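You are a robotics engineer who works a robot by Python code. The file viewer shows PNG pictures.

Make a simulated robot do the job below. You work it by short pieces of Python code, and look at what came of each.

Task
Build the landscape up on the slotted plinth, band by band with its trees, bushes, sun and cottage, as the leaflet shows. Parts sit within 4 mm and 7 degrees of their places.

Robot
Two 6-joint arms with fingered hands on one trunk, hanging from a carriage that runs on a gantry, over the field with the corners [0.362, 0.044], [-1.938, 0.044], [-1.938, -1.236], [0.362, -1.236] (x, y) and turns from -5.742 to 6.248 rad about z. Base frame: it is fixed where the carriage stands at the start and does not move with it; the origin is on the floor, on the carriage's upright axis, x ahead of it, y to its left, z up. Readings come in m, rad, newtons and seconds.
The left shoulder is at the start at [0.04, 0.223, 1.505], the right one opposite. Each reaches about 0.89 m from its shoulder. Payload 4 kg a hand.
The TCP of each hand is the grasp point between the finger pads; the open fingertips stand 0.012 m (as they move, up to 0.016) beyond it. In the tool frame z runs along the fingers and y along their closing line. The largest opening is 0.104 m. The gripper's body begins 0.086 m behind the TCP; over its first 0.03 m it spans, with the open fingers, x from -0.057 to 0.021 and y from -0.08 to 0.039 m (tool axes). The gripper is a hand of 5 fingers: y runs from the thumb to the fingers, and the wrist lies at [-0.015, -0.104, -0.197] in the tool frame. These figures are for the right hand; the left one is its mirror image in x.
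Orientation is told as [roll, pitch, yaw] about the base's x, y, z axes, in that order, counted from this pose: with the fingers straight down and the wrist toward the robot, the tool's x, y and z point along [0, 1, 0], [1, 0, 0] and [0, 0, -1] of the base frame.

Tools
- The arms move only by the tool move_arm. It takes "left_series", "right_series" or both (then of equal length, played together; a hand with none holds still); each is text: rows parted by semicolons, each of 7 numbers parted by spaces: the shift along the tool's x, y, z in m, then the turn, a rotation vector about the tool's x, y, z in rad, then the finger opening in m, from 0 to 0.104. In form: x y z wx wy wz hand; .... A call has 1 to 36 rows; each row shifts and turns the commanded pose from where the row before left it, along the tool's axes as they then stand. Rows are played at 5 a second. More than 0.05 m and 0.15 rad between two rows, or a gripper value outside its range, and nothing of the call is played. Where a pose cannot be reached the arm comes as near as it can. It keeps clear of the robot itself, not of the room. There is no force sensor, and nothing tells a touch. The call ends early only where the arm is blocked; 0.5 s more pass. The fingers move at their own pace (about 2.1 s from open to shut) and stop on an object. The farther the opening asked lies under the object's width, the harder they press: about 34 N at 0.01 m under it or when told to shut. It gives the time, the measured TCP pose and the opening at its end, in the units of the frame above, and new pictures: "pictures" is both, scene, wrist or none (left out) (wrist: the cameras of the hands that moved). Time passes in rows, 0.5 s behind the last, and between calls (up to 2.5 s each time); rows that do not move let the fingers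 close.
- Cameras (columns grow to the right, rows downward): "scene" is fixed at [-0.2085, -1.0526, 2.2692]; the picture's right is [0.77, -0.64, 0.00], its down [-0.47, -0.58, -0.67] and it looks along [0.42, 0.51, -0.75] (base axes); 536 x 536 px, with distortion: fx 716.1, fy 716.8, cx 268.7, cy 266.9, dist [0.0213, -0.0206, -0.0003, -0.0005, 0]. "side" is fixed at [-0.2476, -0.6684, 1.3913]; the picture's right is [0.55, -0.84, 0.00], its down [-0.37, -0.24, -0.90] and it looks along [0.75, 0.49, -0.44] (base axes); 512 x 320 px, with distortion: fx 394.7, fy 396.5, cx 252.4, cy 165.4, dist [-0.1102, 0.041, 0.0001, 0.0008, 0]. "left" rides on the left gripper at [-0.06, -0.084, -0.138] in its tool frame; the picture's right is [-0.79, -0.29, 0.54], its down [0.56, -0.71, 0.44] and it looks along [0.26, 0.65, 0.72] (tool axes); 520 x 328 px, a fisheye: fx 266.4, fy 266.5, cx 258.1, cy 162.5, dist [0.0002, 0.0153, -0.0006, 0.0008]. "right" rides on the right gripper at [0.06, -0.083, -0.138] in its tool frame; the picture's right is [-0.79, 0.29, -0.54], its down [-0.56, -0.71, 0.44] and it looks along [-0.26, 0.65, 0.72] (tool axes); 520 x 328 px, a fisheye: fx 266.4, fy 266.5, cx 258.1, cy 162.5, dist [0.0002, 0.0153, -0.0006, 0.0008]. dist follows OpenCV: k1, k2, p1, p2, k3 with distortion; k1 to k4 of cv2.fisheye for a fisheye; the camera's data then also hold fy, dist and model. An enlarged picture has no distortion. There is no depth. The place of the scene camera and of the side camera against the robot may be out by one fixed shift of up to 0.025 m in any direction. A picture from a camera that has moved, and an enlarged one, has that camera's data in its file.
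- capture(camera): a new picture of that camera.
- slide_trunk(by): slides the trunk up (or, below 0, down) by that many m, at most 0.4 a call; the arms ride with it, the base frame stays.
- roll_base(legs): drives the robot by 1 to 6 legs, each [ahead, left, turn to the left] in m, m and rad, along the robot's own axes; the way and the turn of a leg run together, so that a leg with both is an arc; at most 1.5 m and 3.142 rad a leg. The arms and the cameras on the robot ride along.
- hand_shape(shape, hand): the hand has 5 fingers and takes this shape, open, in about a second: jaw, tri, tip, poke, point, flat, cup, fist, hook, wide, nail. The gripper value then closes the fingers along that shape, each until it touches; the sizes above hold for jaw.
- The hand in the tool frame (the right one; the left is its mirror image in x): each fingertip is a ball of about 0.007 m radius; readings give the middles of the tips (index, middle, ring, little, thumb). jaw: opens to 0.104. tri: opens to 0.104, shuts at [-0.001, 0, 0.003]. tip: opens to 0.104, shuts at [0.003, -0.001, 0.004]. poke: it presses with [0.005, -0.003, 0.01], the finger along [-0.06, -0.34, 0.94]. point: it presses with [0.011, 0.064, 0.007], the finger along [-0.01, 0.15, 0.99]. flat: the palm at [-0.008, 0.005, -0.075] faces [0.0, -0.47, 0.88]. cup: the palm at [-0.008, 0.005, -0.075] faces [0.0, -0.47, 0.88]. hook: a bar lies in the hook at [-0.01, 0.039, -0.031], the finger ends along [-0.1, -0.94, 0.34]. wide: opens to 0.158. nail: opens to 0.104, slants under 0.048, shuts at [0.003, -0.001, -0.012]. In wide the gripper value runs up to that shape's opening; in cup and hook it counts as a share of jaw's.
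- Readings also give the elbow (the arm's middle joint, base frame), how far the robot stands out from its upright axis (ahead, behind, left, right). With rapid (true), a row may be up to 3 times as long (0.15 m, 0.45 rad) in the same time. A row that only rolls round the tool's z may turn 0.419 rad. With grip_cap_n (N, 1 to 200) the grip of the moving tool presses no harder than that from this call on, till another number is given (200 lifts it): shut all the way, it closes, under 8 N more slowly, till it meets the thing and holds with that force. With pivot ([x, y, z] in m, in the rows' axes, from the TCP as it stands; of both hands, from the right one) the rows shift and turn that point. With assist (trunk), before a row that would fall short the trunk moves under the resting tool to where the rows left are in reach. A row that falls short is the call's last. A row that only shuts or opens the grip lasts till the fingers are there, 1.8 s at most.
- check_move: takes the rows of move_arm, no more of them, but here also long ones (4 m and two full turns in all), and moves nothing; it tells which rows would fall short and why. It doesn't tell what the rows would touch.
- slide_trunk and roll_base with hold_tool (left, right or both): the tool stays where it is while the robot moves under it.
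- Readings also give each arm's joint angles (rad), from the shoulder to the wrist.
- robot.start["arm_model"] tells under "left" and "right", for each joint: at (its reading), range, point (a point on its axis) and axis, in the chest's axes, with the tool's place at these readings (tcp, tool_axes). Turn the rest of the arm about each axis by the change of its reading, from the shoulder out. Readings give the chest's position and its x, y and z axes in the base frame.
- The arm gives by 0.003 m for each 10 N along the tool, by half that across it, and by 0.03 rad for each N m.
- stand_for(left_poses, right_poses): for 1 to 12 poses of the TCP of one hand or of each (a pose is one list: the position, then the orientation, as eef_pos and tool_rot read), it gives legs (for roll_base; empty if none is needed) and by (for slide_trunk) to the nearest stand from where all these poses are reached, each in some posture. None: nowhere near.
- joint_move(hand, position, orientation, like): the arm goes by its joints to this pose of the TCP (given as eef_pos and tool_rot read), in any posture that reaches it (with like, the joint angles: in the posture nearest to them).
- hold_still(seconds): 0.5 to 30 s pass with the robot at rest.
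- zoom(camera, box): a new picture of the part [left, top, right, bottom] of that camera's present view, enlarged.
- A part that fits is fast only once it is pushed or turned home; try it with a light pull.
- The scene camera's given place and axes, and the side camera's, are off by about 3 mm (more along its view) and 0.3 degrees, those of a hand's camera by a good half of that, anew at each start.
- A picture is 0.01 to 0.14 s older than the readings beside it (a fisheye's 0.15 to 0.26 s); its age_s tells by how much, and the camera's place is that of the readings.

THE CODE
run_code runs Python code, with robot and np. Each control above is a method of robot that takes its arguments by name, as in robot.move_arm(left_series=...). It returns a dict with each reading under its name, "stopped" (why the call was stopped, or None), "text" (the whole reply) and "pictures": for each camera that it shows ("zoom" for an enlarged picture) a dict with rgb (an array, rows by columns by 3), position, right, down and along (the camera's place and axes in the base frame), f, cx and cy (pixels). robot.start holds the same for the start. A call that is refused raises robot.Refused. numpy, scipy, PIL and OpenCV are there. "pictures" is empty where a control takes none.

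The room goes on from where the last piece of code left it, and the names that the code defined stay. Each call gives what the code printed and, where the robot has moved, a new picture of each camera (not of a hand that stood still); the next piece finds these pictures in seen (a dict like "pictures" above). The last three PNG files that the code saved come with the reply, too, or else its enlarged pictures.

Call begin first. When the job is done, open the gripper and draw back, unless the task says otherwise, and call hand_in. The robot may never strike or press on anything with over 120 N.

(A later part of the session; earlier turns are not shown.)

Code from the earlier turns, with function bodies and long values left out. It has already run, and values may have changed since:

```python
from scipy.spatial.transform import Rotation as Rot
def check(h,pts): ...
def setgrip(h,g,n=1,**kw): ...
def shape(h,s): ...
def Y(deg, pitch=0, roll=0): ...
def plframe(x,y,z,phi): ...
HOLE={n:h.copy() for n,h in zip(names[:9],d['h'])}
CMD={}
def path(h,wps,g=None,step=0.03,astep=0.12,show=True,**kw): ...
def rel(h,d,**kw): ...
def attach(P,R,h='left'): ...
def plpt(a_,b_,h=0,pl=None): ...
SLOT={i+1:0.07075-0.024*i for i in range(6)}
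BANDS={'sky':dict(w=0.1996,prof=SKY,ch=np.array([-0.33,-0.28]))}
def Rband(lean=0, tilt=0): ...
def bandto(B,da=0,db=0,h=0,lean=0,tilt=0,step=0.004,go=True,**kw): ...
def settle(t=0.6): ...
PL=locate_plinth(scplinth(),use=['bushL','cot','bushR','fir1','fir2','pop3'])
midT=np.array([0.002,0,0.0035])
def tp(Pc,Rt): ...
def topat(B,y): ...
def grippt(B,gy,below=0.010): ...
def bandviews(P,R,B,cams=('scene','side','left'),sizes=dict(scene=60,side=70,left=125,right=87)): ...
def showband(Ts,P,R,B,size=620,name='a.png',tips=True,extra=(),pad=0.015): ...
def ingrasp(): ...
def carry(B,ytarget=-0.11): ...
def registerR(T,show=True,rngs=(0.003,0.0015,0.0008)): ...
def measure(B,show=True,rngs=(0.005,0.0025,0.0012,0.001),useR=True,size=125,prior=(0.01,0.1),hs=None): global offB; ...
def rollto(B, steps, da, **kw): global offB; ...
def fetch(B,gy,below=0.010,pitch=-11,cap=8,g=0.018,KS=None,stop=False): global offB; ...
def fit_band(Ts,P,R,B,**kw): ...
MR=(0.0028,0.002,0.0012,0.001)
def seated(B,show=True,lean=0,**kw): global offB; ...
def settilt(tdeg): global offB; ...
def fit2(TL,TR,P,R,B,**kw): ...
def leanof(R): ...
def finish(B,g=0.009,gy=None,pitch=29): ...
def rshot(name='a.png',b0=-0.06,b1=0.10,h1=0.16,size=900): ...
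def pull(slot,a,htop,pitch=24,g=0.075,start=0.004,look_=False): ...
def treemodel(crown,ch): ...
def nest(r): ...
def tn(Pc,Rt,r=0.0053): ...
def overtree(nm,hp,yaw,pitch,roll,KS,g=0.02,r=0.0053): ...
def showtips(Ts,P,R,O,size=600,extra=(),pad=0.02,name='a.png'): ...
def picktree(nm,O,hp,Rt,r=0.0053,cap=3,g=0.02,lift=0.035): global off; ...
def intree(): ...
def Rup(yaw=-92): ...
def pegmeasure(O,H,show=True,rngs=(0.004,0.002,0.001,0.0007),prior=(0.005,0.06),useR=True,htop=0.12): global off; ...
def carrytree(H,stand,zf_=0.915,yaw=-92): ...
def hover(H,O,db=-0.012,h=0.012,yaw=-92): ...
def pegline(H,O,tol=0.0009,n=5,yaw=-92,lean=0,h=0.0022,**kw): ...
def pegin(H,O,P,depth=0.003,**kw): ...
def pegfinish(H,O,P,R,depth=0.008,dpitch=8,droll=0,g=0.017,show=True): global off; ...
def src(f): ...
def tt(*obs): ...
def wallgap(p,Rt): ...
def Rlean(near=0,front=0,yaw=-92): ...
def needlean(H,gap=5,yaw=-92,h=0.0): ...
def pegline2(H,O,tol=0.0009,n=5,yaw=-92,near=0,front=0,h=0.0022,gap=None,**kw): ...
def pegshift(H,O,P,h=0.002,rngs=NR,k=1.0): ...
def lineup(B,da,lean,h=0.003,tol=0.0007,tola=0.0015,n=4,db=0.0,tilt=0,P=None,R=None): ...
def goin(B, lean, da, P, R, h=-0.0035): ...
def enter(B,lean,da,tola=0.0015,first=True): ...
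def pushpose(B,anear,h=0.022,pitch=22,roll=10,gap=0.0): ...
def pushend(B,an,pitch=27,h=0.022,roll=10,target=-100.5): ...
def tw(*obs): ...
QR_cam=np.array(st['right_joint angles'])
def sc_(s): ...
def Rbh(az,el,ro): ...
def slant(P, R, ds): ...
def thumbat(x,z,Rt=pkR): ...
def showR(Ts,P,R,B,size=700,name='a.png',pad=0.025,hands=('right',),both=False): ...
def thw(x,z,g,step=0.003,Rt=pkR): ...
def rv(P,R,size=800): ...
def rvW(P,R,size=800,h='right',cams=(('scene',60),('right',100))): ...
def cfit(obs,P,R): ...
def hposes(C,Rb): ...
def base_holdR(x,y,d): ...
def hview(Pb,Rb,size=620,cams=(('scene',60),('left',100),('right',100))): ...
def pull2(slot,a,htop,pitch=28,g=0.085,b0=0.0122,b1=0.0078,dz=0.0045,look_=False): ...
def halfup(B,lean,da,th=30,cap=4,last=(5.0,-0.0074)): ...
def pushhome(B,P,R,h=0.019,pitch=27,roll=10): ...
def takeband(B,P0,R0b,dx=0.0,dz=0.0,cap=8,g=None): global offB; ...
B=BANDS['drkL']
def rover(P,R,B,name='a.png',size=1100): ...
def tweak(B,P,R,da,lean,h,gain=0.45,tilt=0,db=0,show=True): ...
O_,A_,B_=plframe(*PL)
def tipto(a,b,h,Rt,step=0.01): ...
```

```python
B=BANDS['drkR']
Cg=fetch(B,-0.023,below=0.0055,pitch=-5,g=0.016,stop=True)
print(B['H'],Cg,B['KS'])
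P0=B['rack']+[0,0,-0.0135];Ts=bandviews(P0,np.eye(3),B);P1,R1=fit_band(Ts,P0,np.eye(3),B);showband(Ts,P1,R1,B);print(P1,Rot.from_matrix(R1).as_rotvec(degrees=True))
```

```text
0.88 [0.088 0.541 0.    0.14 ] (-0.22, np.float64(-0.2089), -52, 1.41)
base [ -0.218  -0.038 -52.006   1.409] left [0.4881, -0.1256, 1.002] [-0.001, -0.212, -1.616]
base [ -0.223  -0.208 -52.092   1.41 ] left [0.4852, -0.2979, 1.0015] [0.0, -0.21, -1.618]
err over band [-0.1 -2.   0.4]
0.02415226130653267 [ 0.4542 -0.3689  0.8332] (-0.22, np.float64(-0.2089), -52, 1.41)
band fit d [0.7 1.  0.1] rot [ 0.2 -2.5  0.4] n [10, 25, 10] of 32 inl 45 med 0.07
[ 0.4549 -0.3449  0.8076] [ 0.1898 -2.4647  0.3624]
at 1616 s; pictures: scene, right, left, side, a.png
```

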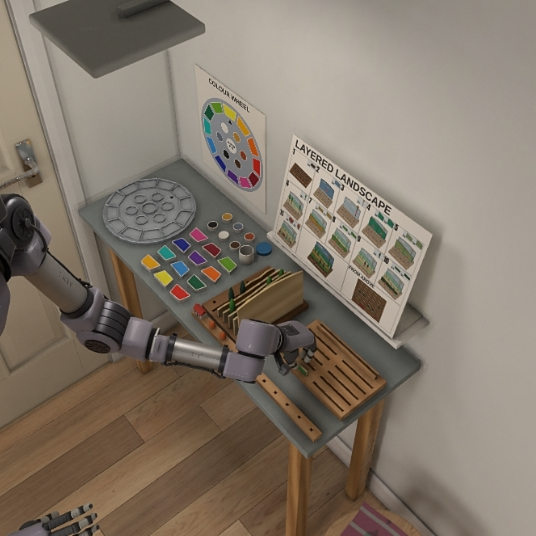

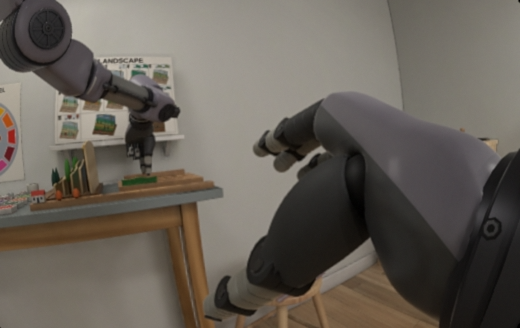

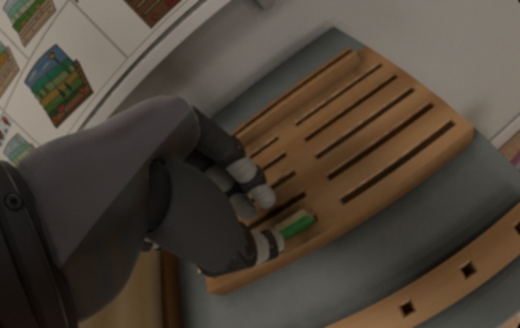

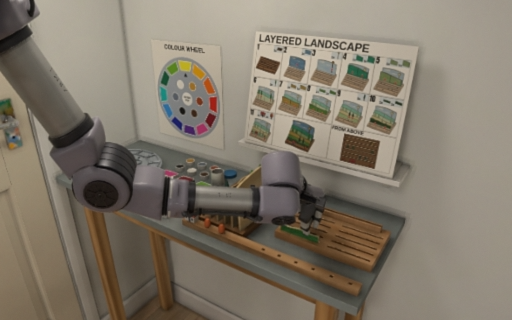

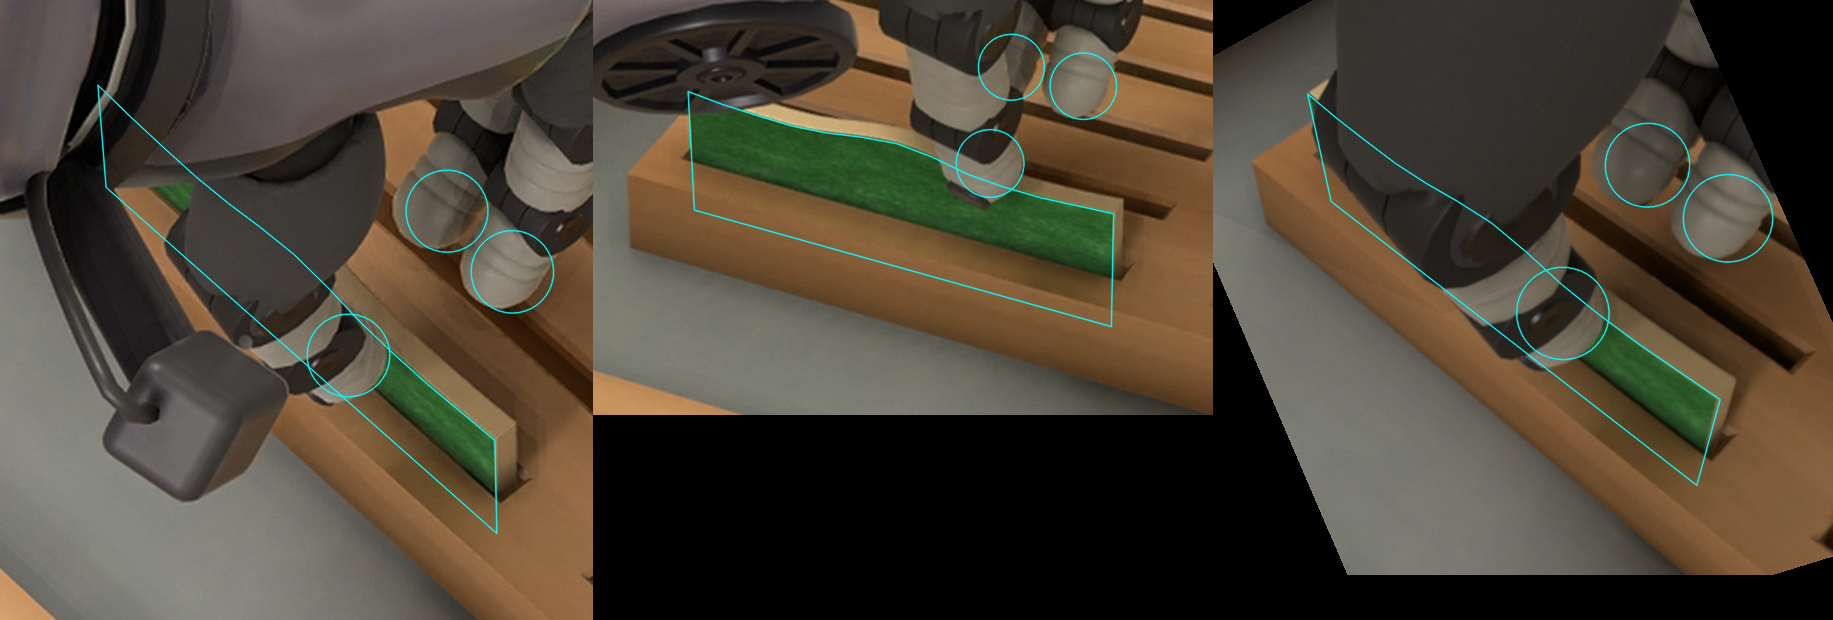

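```python
B['H']=0.0222
Cw=P1+R1@[0,B['gy'],B['H']];t=tp(Cw+[0,0,0.018],Y(0,-6,5))
path('left',[(t[0],t[1],0.013,0.005)],show=False);settle(0.5)
P,R=takeband(B,P1,R1,cap=8,g=0.013)
```

```text
tips [array([ 13.4, -32.3,  22.1]), array([ 13.2, -14.6,  23.4]), array([-14.7, -25.2,  21.3])]
tips [array([  7.5, -30.9,  21.6]), array([  7.4, -15.4,  23.1]), array([ -8.5, -25. ,  22. ])]
band fit d [-0.7  0.5  0.4] rot [ 0.1 -2.9  6.1] n [22, 55, 44] of 62 inl 118 med 0.1
pinch in band mm [  0.4 -23.4  22.7] tilt 1.1 inplane 4.3 yaw 6.6 [[-0.0059, 0.0076, 0.0041], [0.0106, 0.0065, 0.0031], [0.027, -0.004, -0.0654], [0.0431, -0.0062, -0.0698], [-0.0001, -0.0084, 0.0032]]
at 1628 s; pictures: scene, left, side, a.png
```

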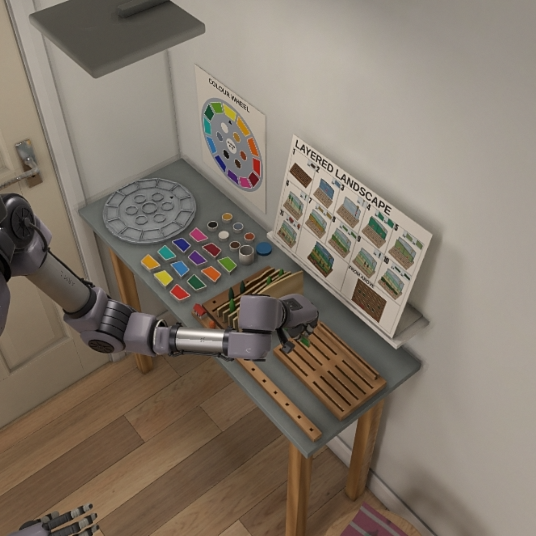

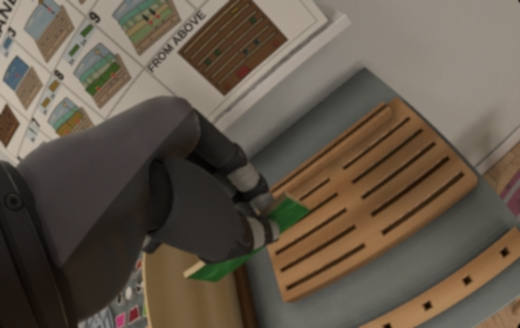

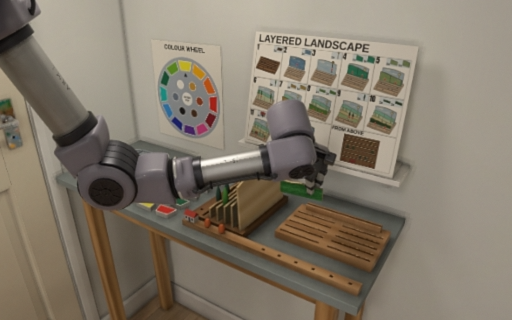

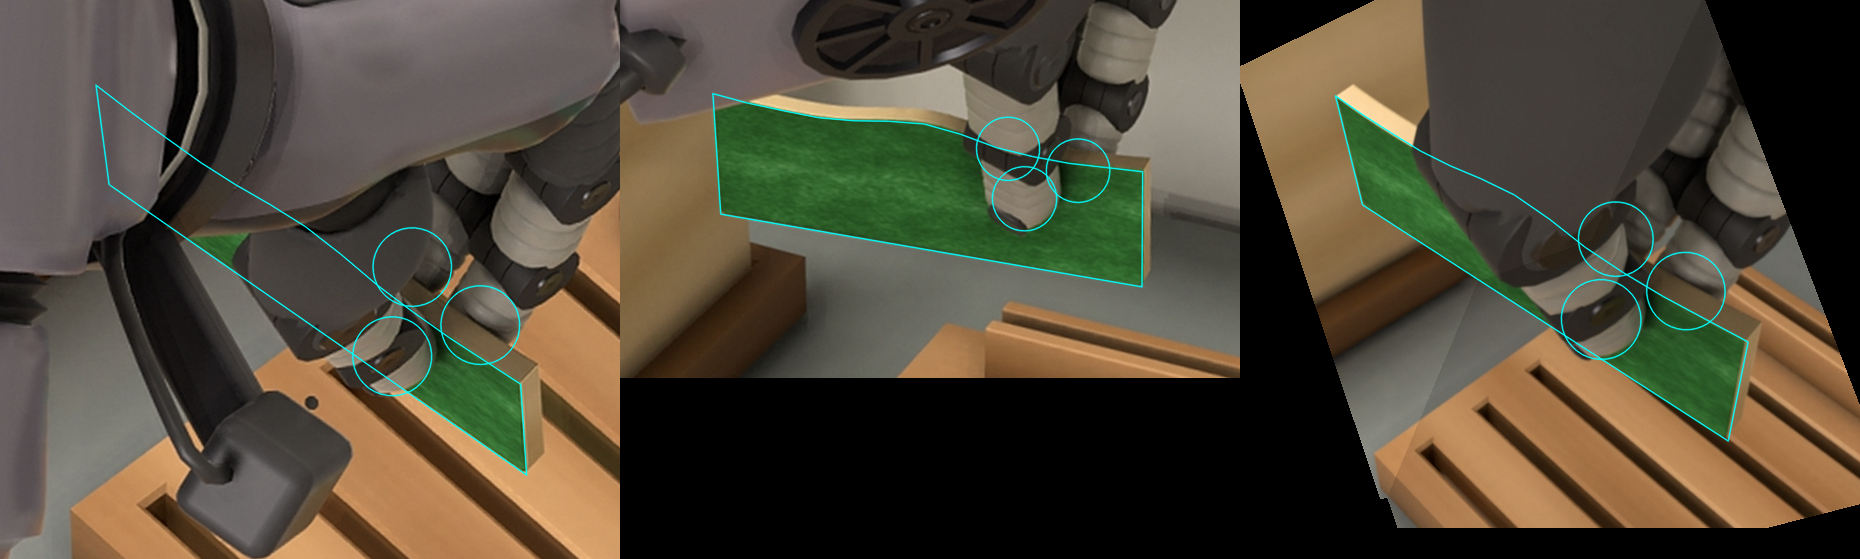

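```python
carry(B)
rel('right',[0,-0.045,0.0],show=False);settle(0.5)
t0=bandto(B,da=0.006,db=-0.035,h=0.055,lean=14,go=False);t1=bandto(B,da=0.003,db=-0.012,h=0.014,lean=16,go=False)
print(check('left',[t0[:2],t1[:2]]))
path('left',[(t0[0],t0[1],None,0.02),(t1[0],t1[1],None,0.008)],astep=0.06,show=False);settle()
P,R=measure(B,rngs=(0.005,0.003,0.002,0.0012,0.001),hs=0.09)
```

```text
left at [ 0.4691 -0.3295  0.9978] meas-cmd [1.1 0.2 0.2] [-0.13  0.23 -0.06] open 0.0
base [ -0.218   0.006 -52.496   1.408] left [0.4717, -0.1192, 0.9987] [-0.006, -0.177, -1.609]
base [ -0.03   -0.042 -37.545   1.409] left [0.4715, -0.1166, 0.9572] [-0.004, -0.173, -1.601]
every row is in reach
left fingertips at the last pose, as now bent (base frame): [[0.413, -0.083, 0.858], [0.429, -0.083, 0.859], [0.443, -0.055, 0.924], [0.459, -0.053, 0.929], [0.421, -0.068, 0.855]]
fit2 d [-1.4  0.4 -1.1] rot [1.  1.  0.1] n [39, 15] med 0.05 0.21 
  lower corners (a, b-slot, h) mm: far [  4.8 -12.6  12. ] near [104.3 -12.4  13.8] lean 15.4 tilt -1.0
   pinch in band mm [  0.8 -22.5  23.3] tilt 1.6 inplane 5.3 yaw 6.9 hand pitch 16.8
at 1648 s; pictures: scene, right, left, side, a.png
```

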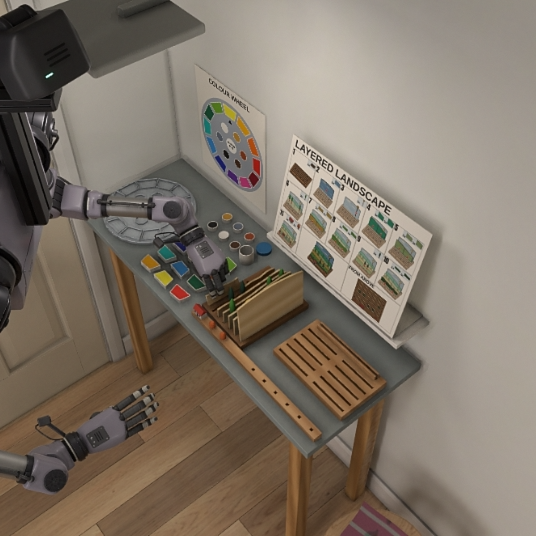

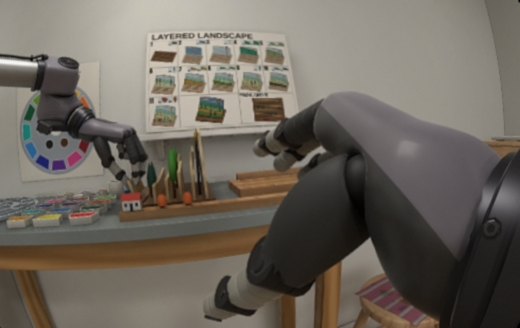

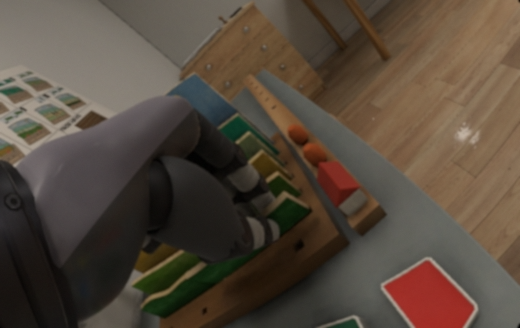

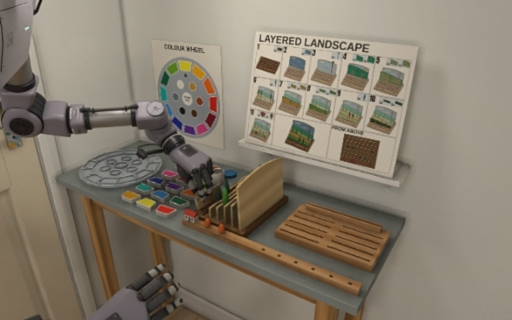

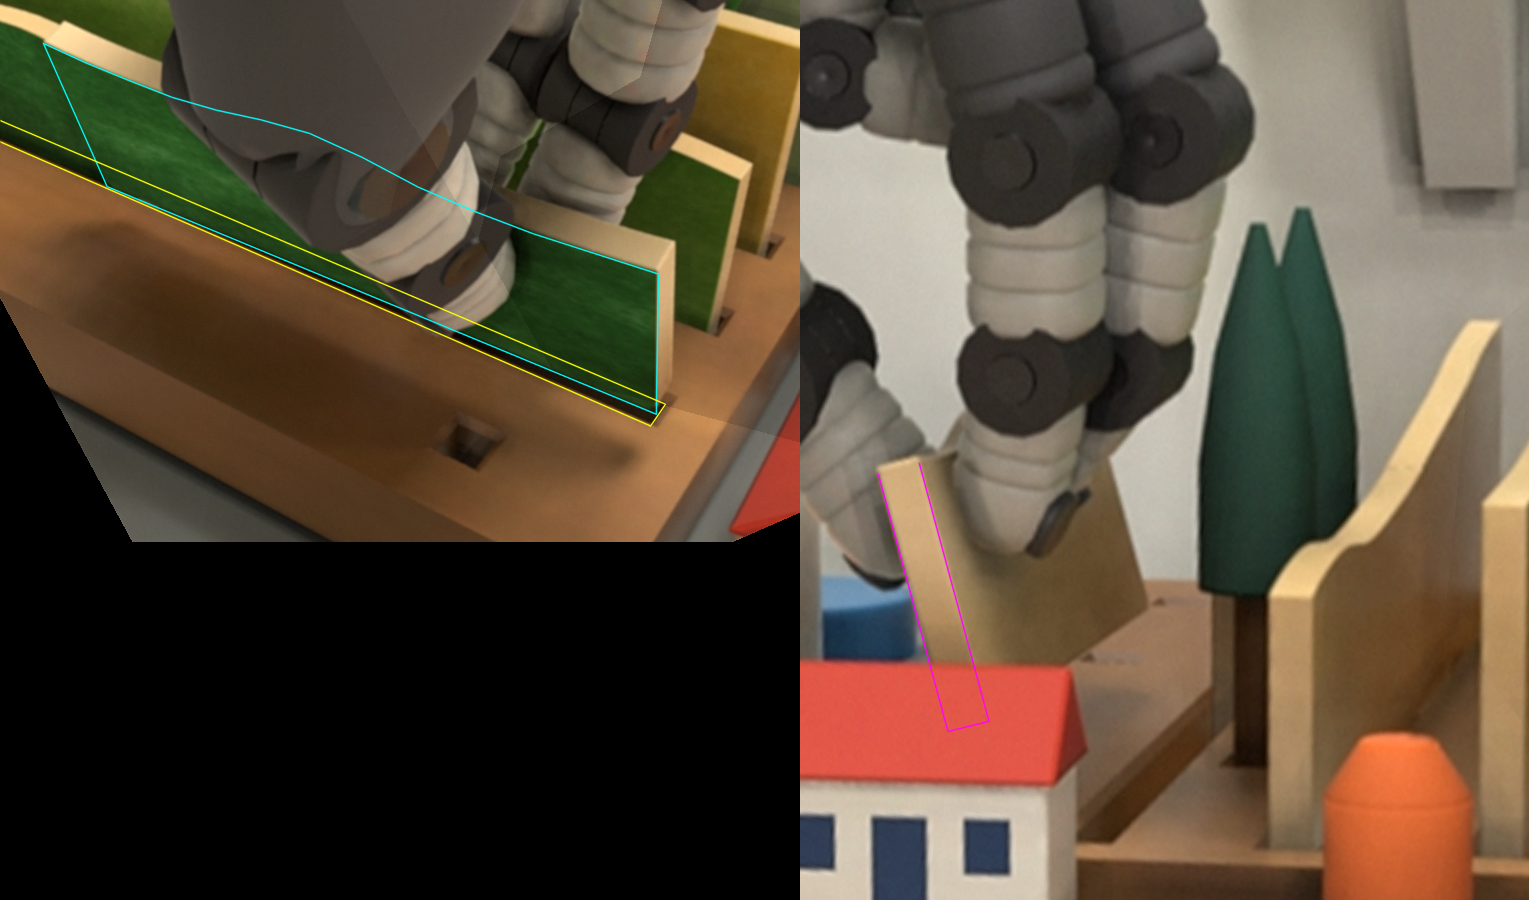

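```python
def measure6(show=True,rngs=(0.003,0.002,0.0012,0.001)): return measure(B,rngs=rngs,hs=0.075,show=show)
O_,A_,B_=plframe(*PL)
p=CMD['left'][0];d=plpt(B['a']+0.0015,SLOT[6],0.005)-P
path('left',[(p+d*[1,1,0.4],None,None,0.004),(p+d,None,None,0.003)],show=False);settle()
P,R=measure6()
```

```text
fit2 d [-0.1  1.6 -1.1] rot [ 2.7 -0.5  1.1] n [40, 20] med 0.05 0.25 
  lower corners (a, b-slot, h) mm: far [ 2.1 -1.2  3.8] near [101.6   1.1   4.9] lean 16.3 tilt -0.6
   pinch in band mm [  0.9 -22.   24.2] tilt 0.8 inplane 4.5 yaw 8.0 hand pitch 16.8
at 1652 s; pictures: scene, left, side, a.png
```

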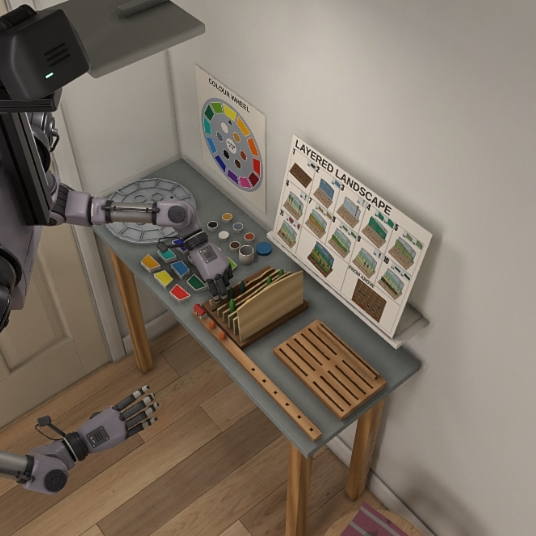

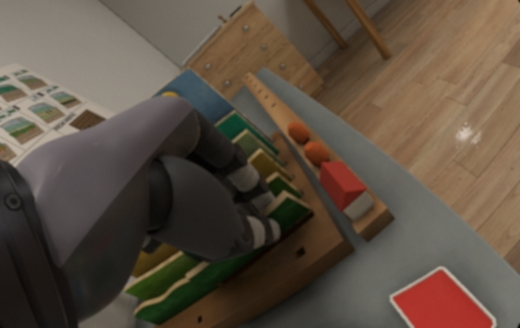

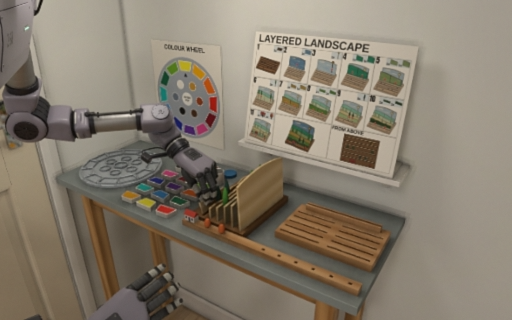

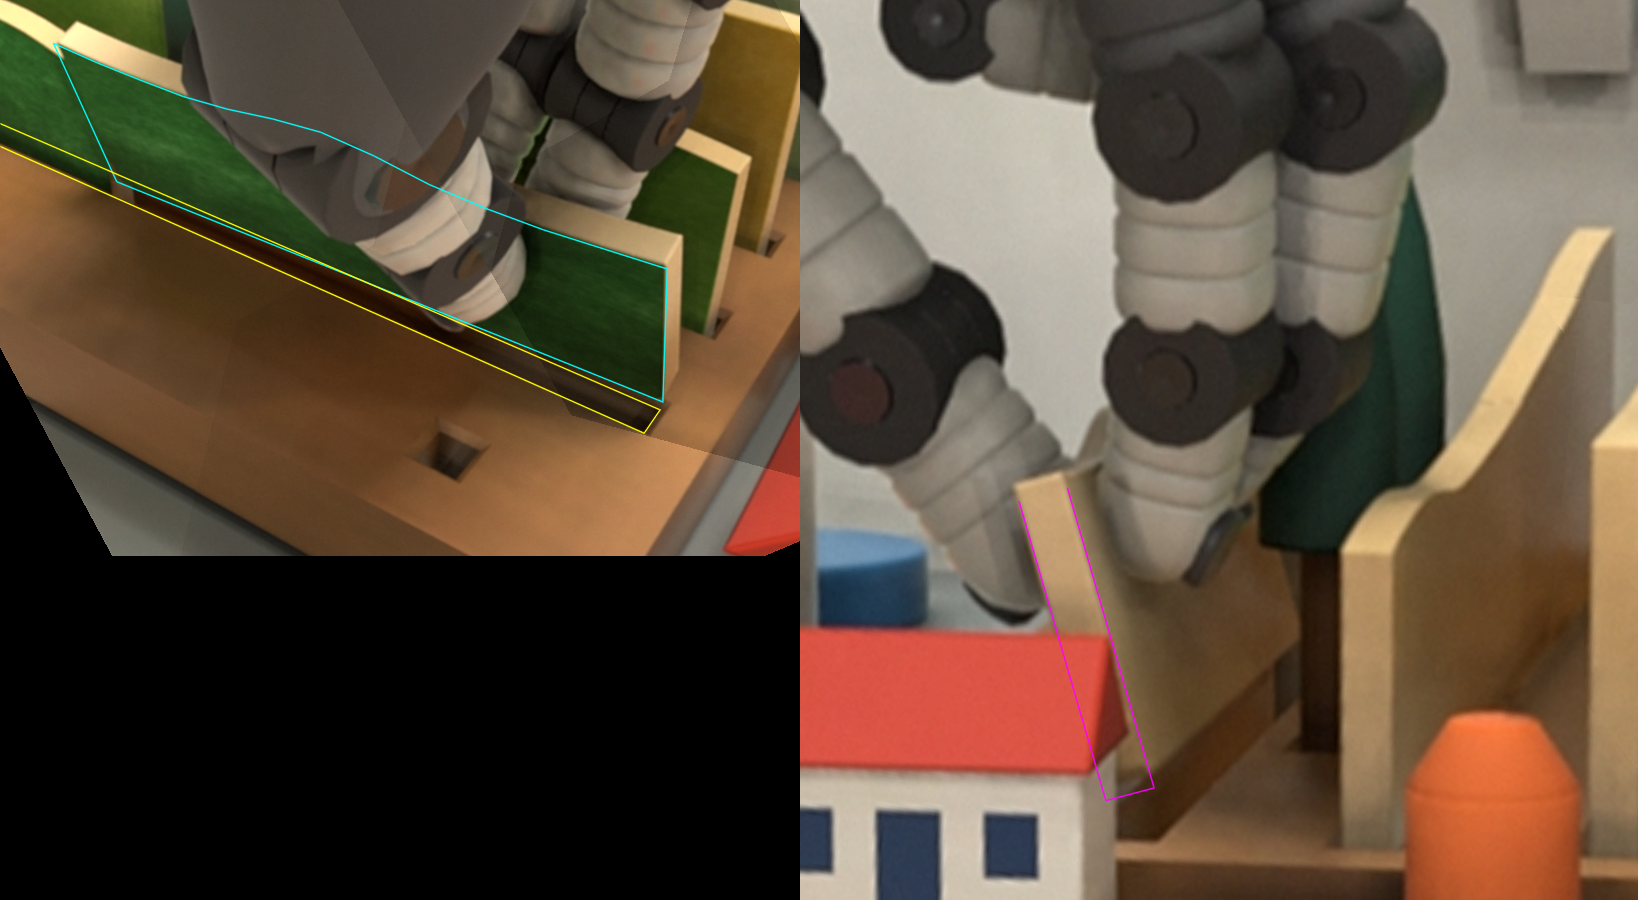

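```python
def tweak6(P,R,da,lean,h,gain=0.5,tilt=0,db=0):
    O_,A_,B_=plframe(*PL);Rw=Rband(lean,tilt);rv=Rot.from_matrix(Rw@R.T).as_rotvec()*gain
    p,Rt=CMD['left'];pc=p+Rt@midT;Pn=pc+Rw@R.T@(P-pc);d=plpt(B['a']+da,SLOT[B['slot']]+db,h)-Pn
    Rn=Rot.from_rotvec(rv).as_matrix()@Rt;pn=pc+d*0.8-Rn@midT
    path('left',[(pn+[0,0,0.001],Rn,None,0.003),(pn,Rn,None,0.003)],astep=0.03,show=False);settle()
    return measure6()
P,R=tweak6(P,R,-0.0003,16,0.0035)
```

```text
fit2 d [-0.1  0.9 -0.5] rot [ 4.   0.3 -0.9] n [39, 17] med 0.04 0.19 
  lower corners (a, b-slot, h) mm: far [0.7 0.3 2.8] near [100.2  -0.1   4.1] lean 15.7 tilt -0.7
   pinch in band mm [  0.9 -22.1  24.1] tilt 1.2 inplane 5.2 yaw 7.2 hand pitch 16.8
at 1656 s; pictures: scene, side, a.png
```

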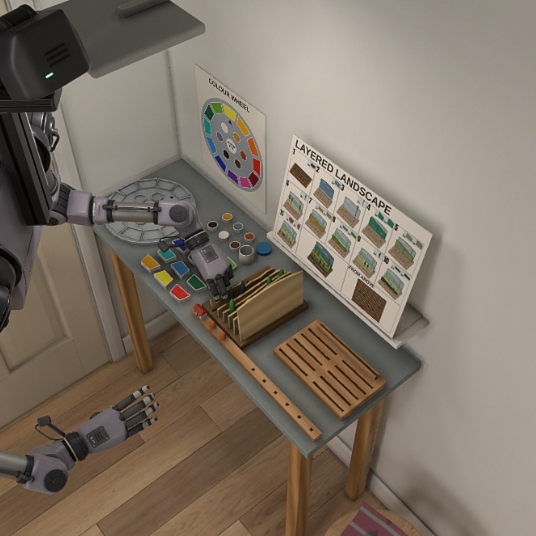

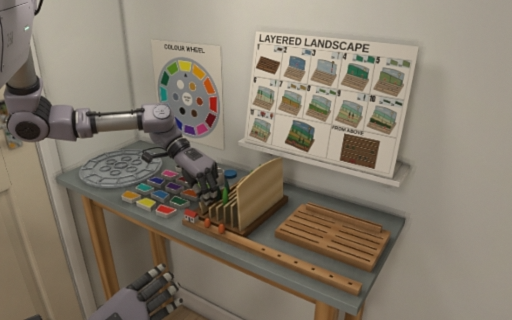

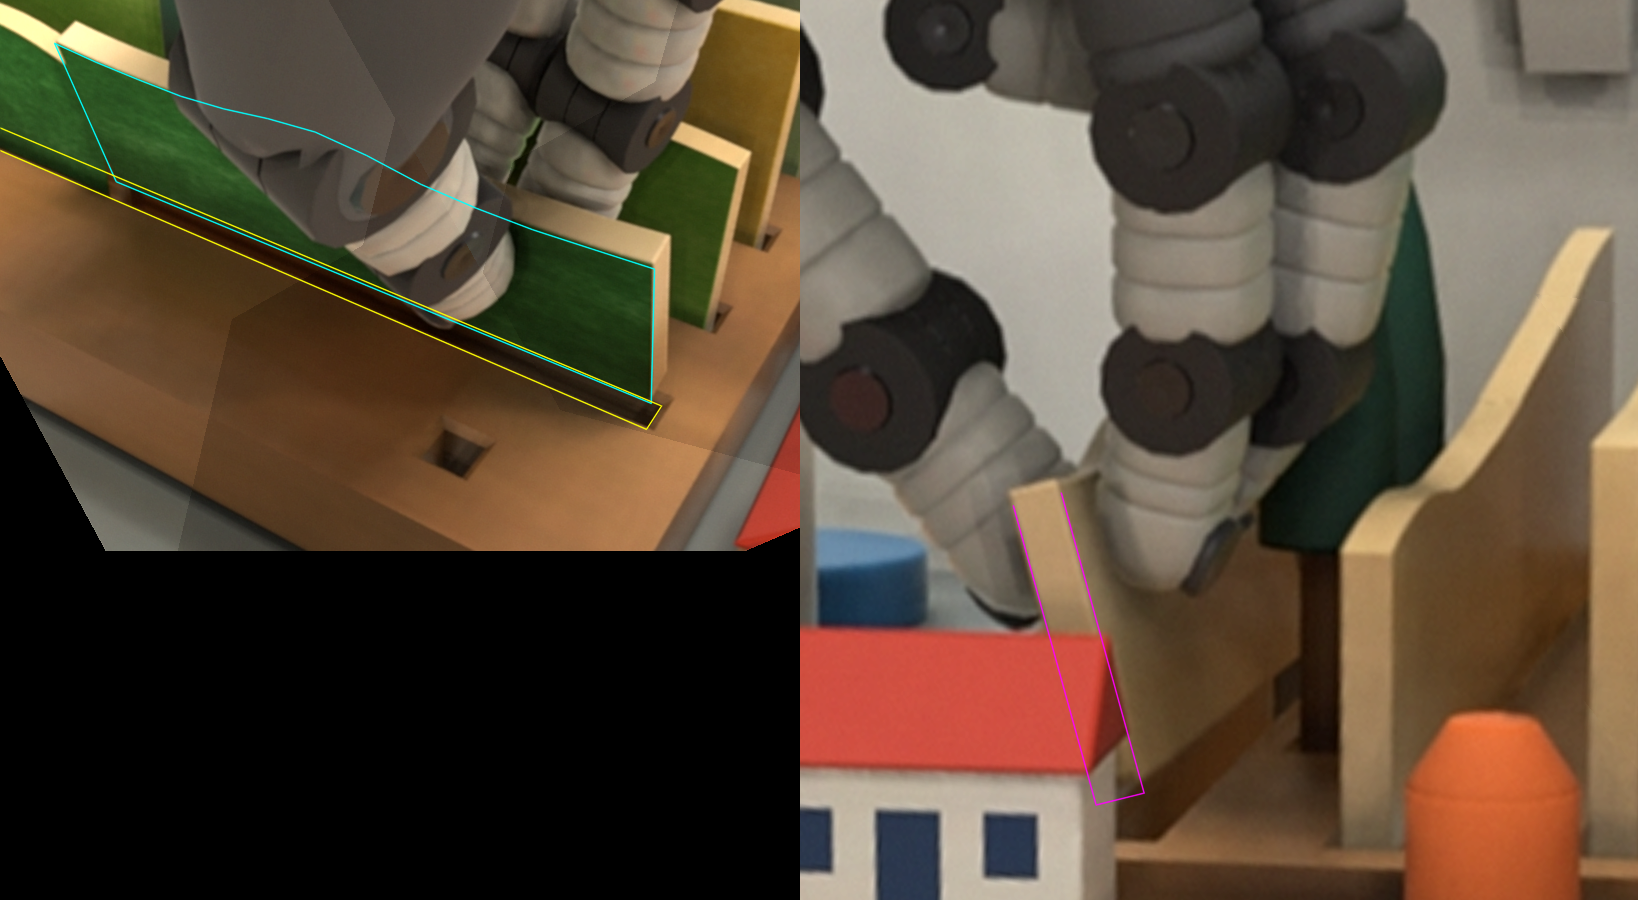

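```python
rel('left',-A_*0.0004+[0,0,-0.0068],step=0.0017,show=False);settle()
P,R=measure6(rngs=MR)
```

```text
fit2 d [-0.  -0.1 -2. ] rot [-0.2  0.3  0.2] n [19, 5] med 0.1 0.17 
  lower corners (a, b-slot, h) mm: far [ 0.3  1.  -6. ] near [99.8  1.  -4.3] lean 13.5 tilt -1.0
   pinch in band mm [ -0.6 -22.3  26. ] tilt 3.3 inplane 5.7 yaw 7.3 hand pitch 16.9
at 1660 s; pictures: scene, left, side, a.png
```

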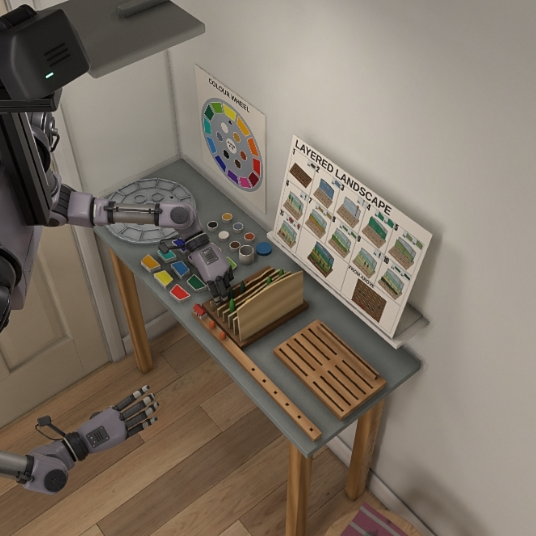

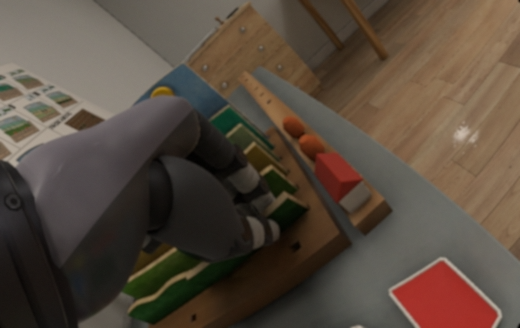

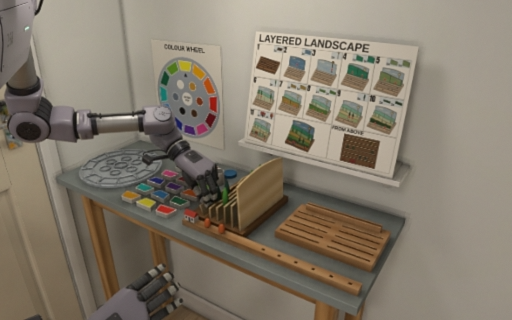

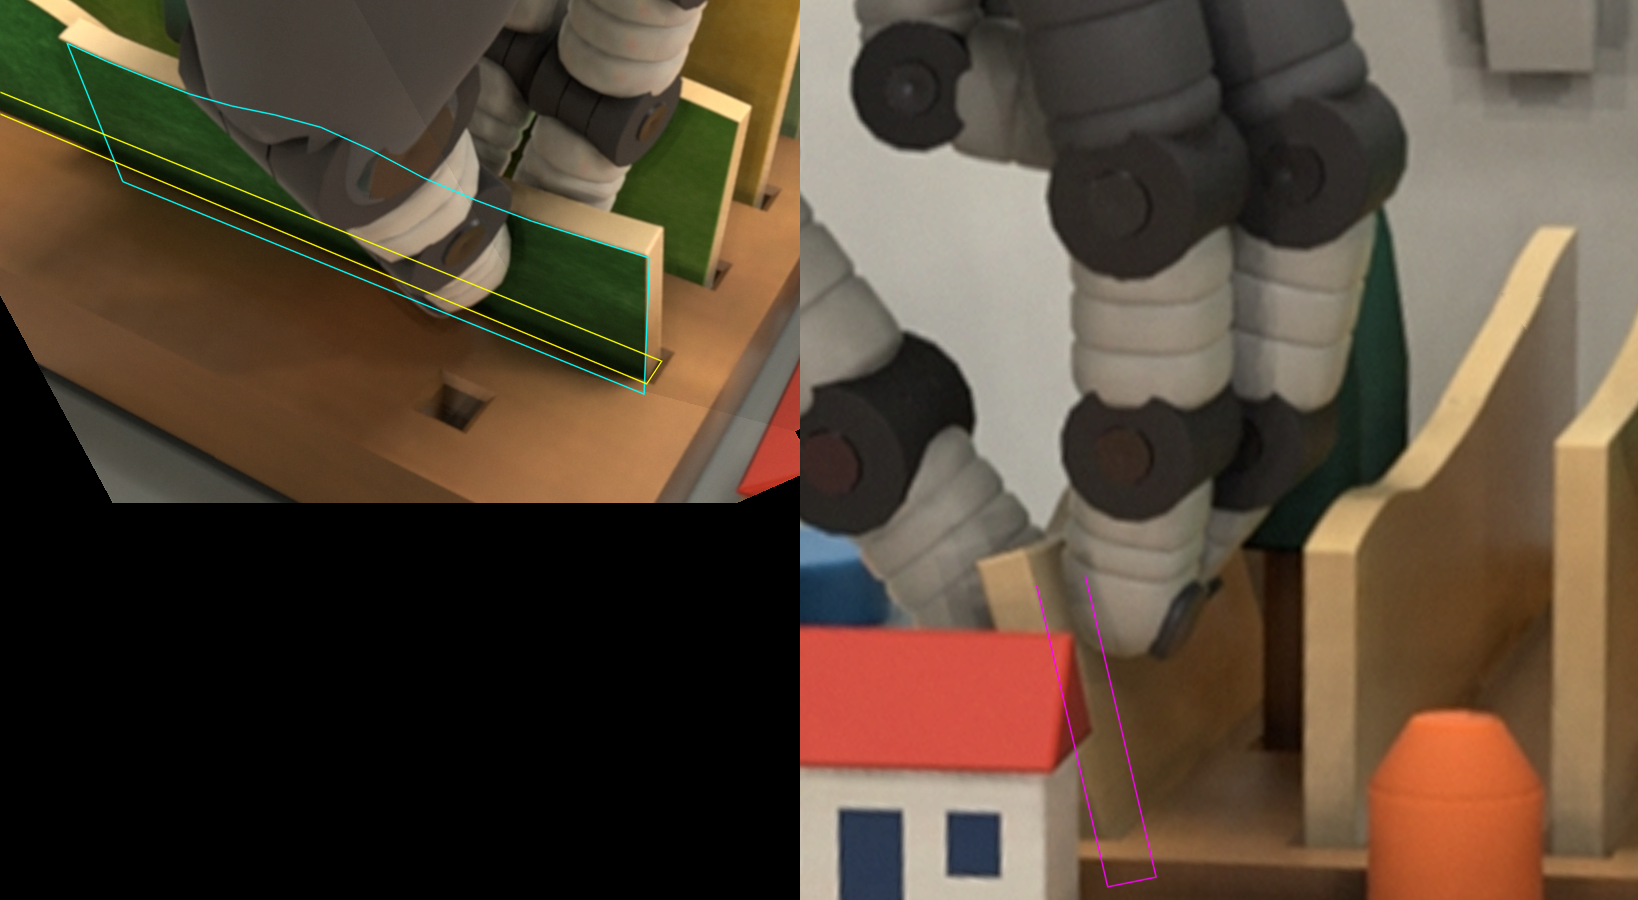

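```python
offB=attach(plpt(B['a']-0.0002,SLOT[6]+0.0002,-0.0028),Rband(15.7));print(ingrasp())
da=-0.0003
rollto(B,[(12,20,-0.0042),(9,23,-0.0058),(6.5,25,-0.0076)],da,grip_cap_n=3)
P,R=measure6(rngs=MR)
```

```text
pinch in band mm [  0.6 -21.9  23.9] tilt 1.3 inplane 4.4 yaw 7.3
fit2 d [ 0.4 -0.6 -0.4] rot [-0.3  0.4 -0.6] n [16, 13] med 0.04 0.24 
  lower corners (a, b-slot, h) mm: far [-0.3  0.4 -8.4] near [99.2 -0.7 -7.7] lean 3.2 tilt -0.4
   pinch in band mm [ -0.4 -22.5  24.4] tilt 21.5 inplane 7.1 yaw 4.7 hand pitch 24.8
at 1664 s; pictures: scene, left, side, a.png
```

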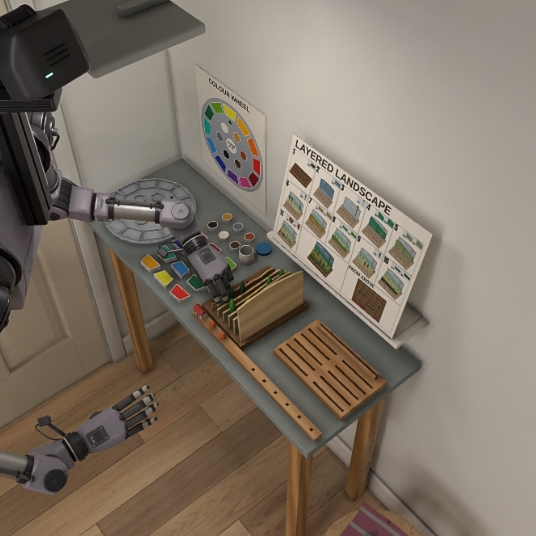

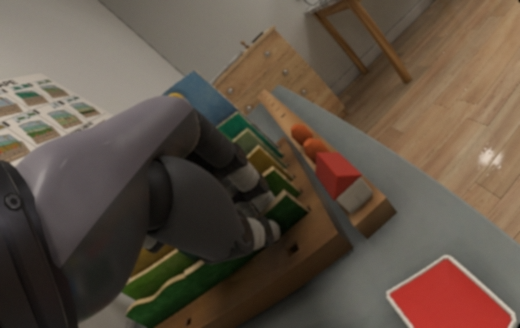

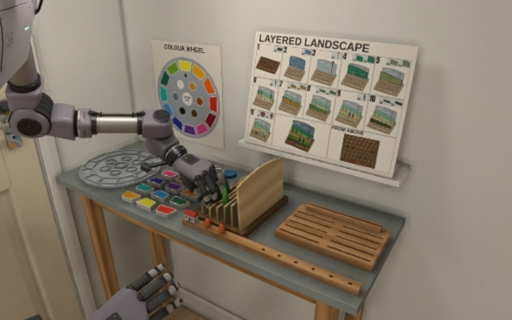

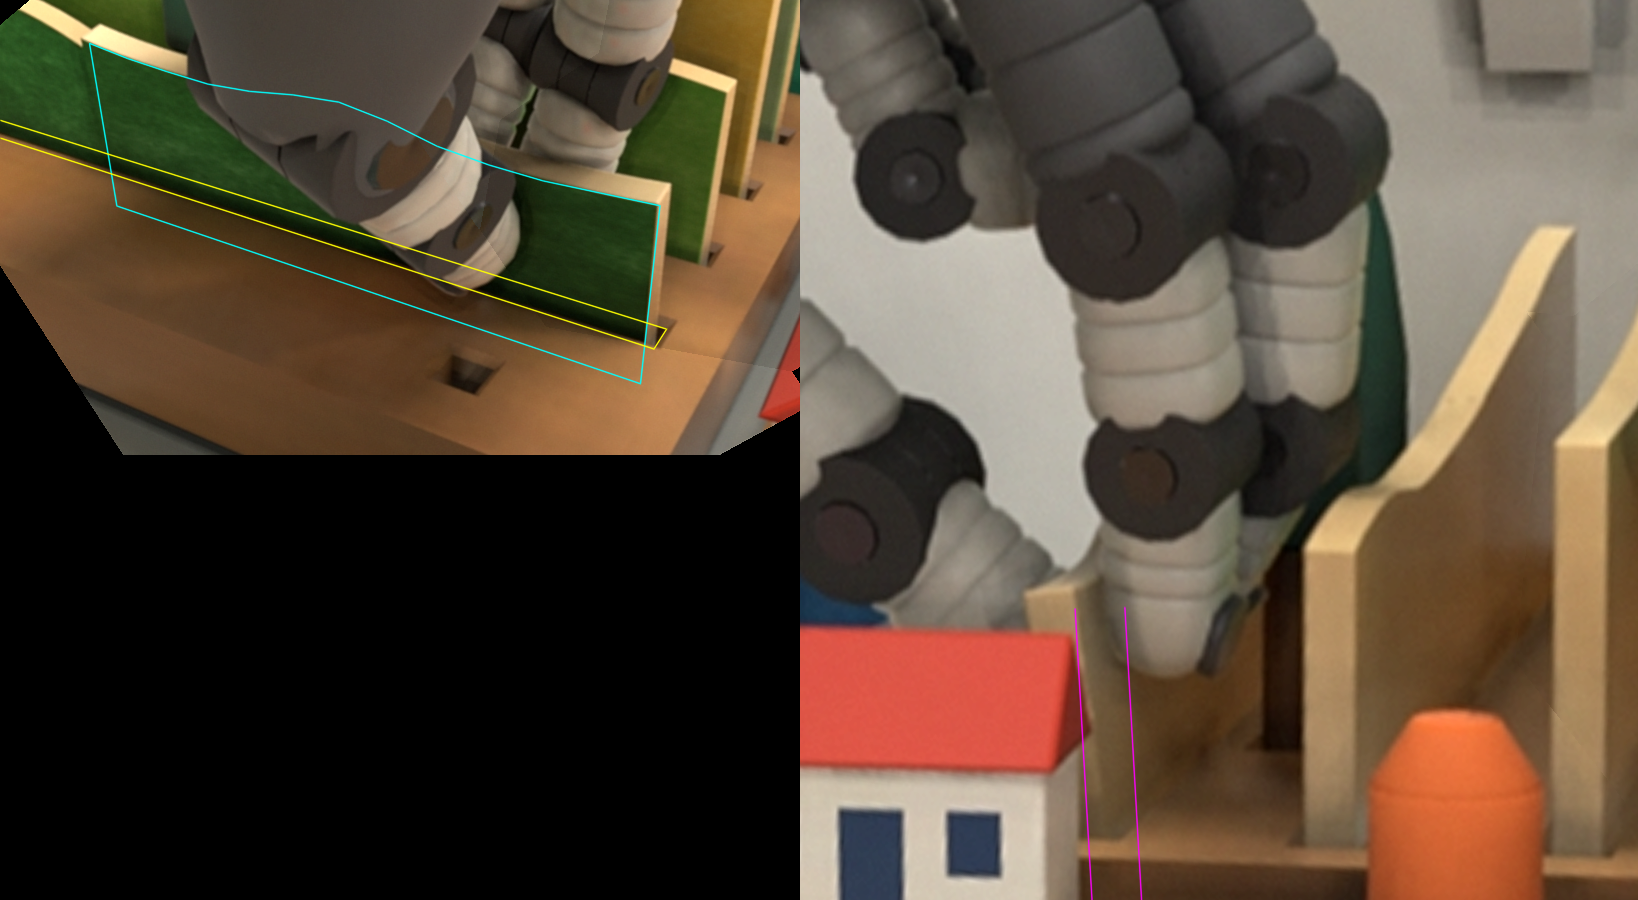

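```python
rel('left',B_*0.0005+[0,0,-0.0005],step=0.002,show=False);settle(0.5)
setgrip('left',0.0105,n=3);settle(0.5)
B['da']=-0.0003
P,R=seated(B,lean=1,useR=False)
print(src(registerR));print(QR_cam)
```

```text
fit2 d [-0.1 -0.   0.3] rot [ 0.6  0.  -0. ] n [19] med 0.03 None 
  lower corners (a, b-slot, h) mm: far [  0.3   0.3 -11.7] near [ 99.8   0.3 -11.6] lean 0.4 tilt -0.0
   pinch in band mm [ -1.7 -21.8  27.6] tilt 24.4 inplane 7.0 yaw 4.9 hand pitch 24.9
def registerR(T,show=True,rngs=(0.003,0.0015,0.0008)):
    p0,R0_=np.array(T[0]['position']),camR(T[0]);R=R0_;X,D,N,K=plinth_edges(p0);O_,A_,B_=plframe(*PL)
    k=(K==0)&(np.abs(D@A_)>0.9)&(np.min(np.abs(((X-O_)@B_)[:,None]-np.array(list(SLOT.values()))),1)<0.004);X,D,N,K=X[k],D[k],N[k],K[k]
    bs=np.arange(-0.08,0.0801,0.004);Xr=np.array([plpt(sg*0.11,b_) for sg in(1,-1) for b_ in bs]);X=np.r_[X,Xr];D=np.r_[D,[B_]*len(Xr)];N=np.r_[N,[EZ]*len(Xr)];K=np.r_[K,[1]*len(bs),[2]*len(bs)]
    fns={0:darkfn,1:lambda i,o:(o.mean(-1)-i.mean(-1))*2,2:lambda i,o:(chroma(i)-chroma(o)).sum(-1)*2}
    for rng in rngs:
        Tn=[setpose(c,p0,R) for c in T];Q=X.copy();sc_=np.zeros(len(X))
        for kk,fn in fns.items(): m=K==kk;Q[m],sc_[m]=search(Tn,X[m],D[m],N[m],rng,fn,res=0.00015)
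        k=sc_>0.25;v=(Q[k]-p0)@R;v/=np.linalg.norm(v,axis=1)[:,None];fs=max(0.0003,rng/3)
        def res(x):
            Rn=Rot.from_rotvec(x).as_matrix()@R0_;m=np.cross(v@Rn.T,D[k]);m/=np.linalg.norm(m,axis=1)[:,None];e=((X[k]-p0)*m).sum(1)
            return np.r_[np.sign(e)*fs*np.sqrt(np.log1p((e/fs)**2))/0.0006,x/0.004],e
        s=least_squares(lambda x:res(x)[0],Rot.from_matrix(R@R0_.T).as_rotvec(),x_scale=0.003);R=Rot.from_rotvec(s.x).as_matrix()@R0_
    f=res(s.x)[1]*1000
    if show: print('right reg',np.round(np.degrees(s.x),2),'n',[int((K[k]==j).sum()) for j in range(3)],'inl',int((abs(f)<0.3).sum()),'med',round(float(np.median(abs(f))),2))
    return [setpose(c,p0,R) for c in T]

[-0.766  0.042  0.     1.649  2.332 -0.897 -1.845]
at 1669 s; pictures: scene, left, side, a.png
```

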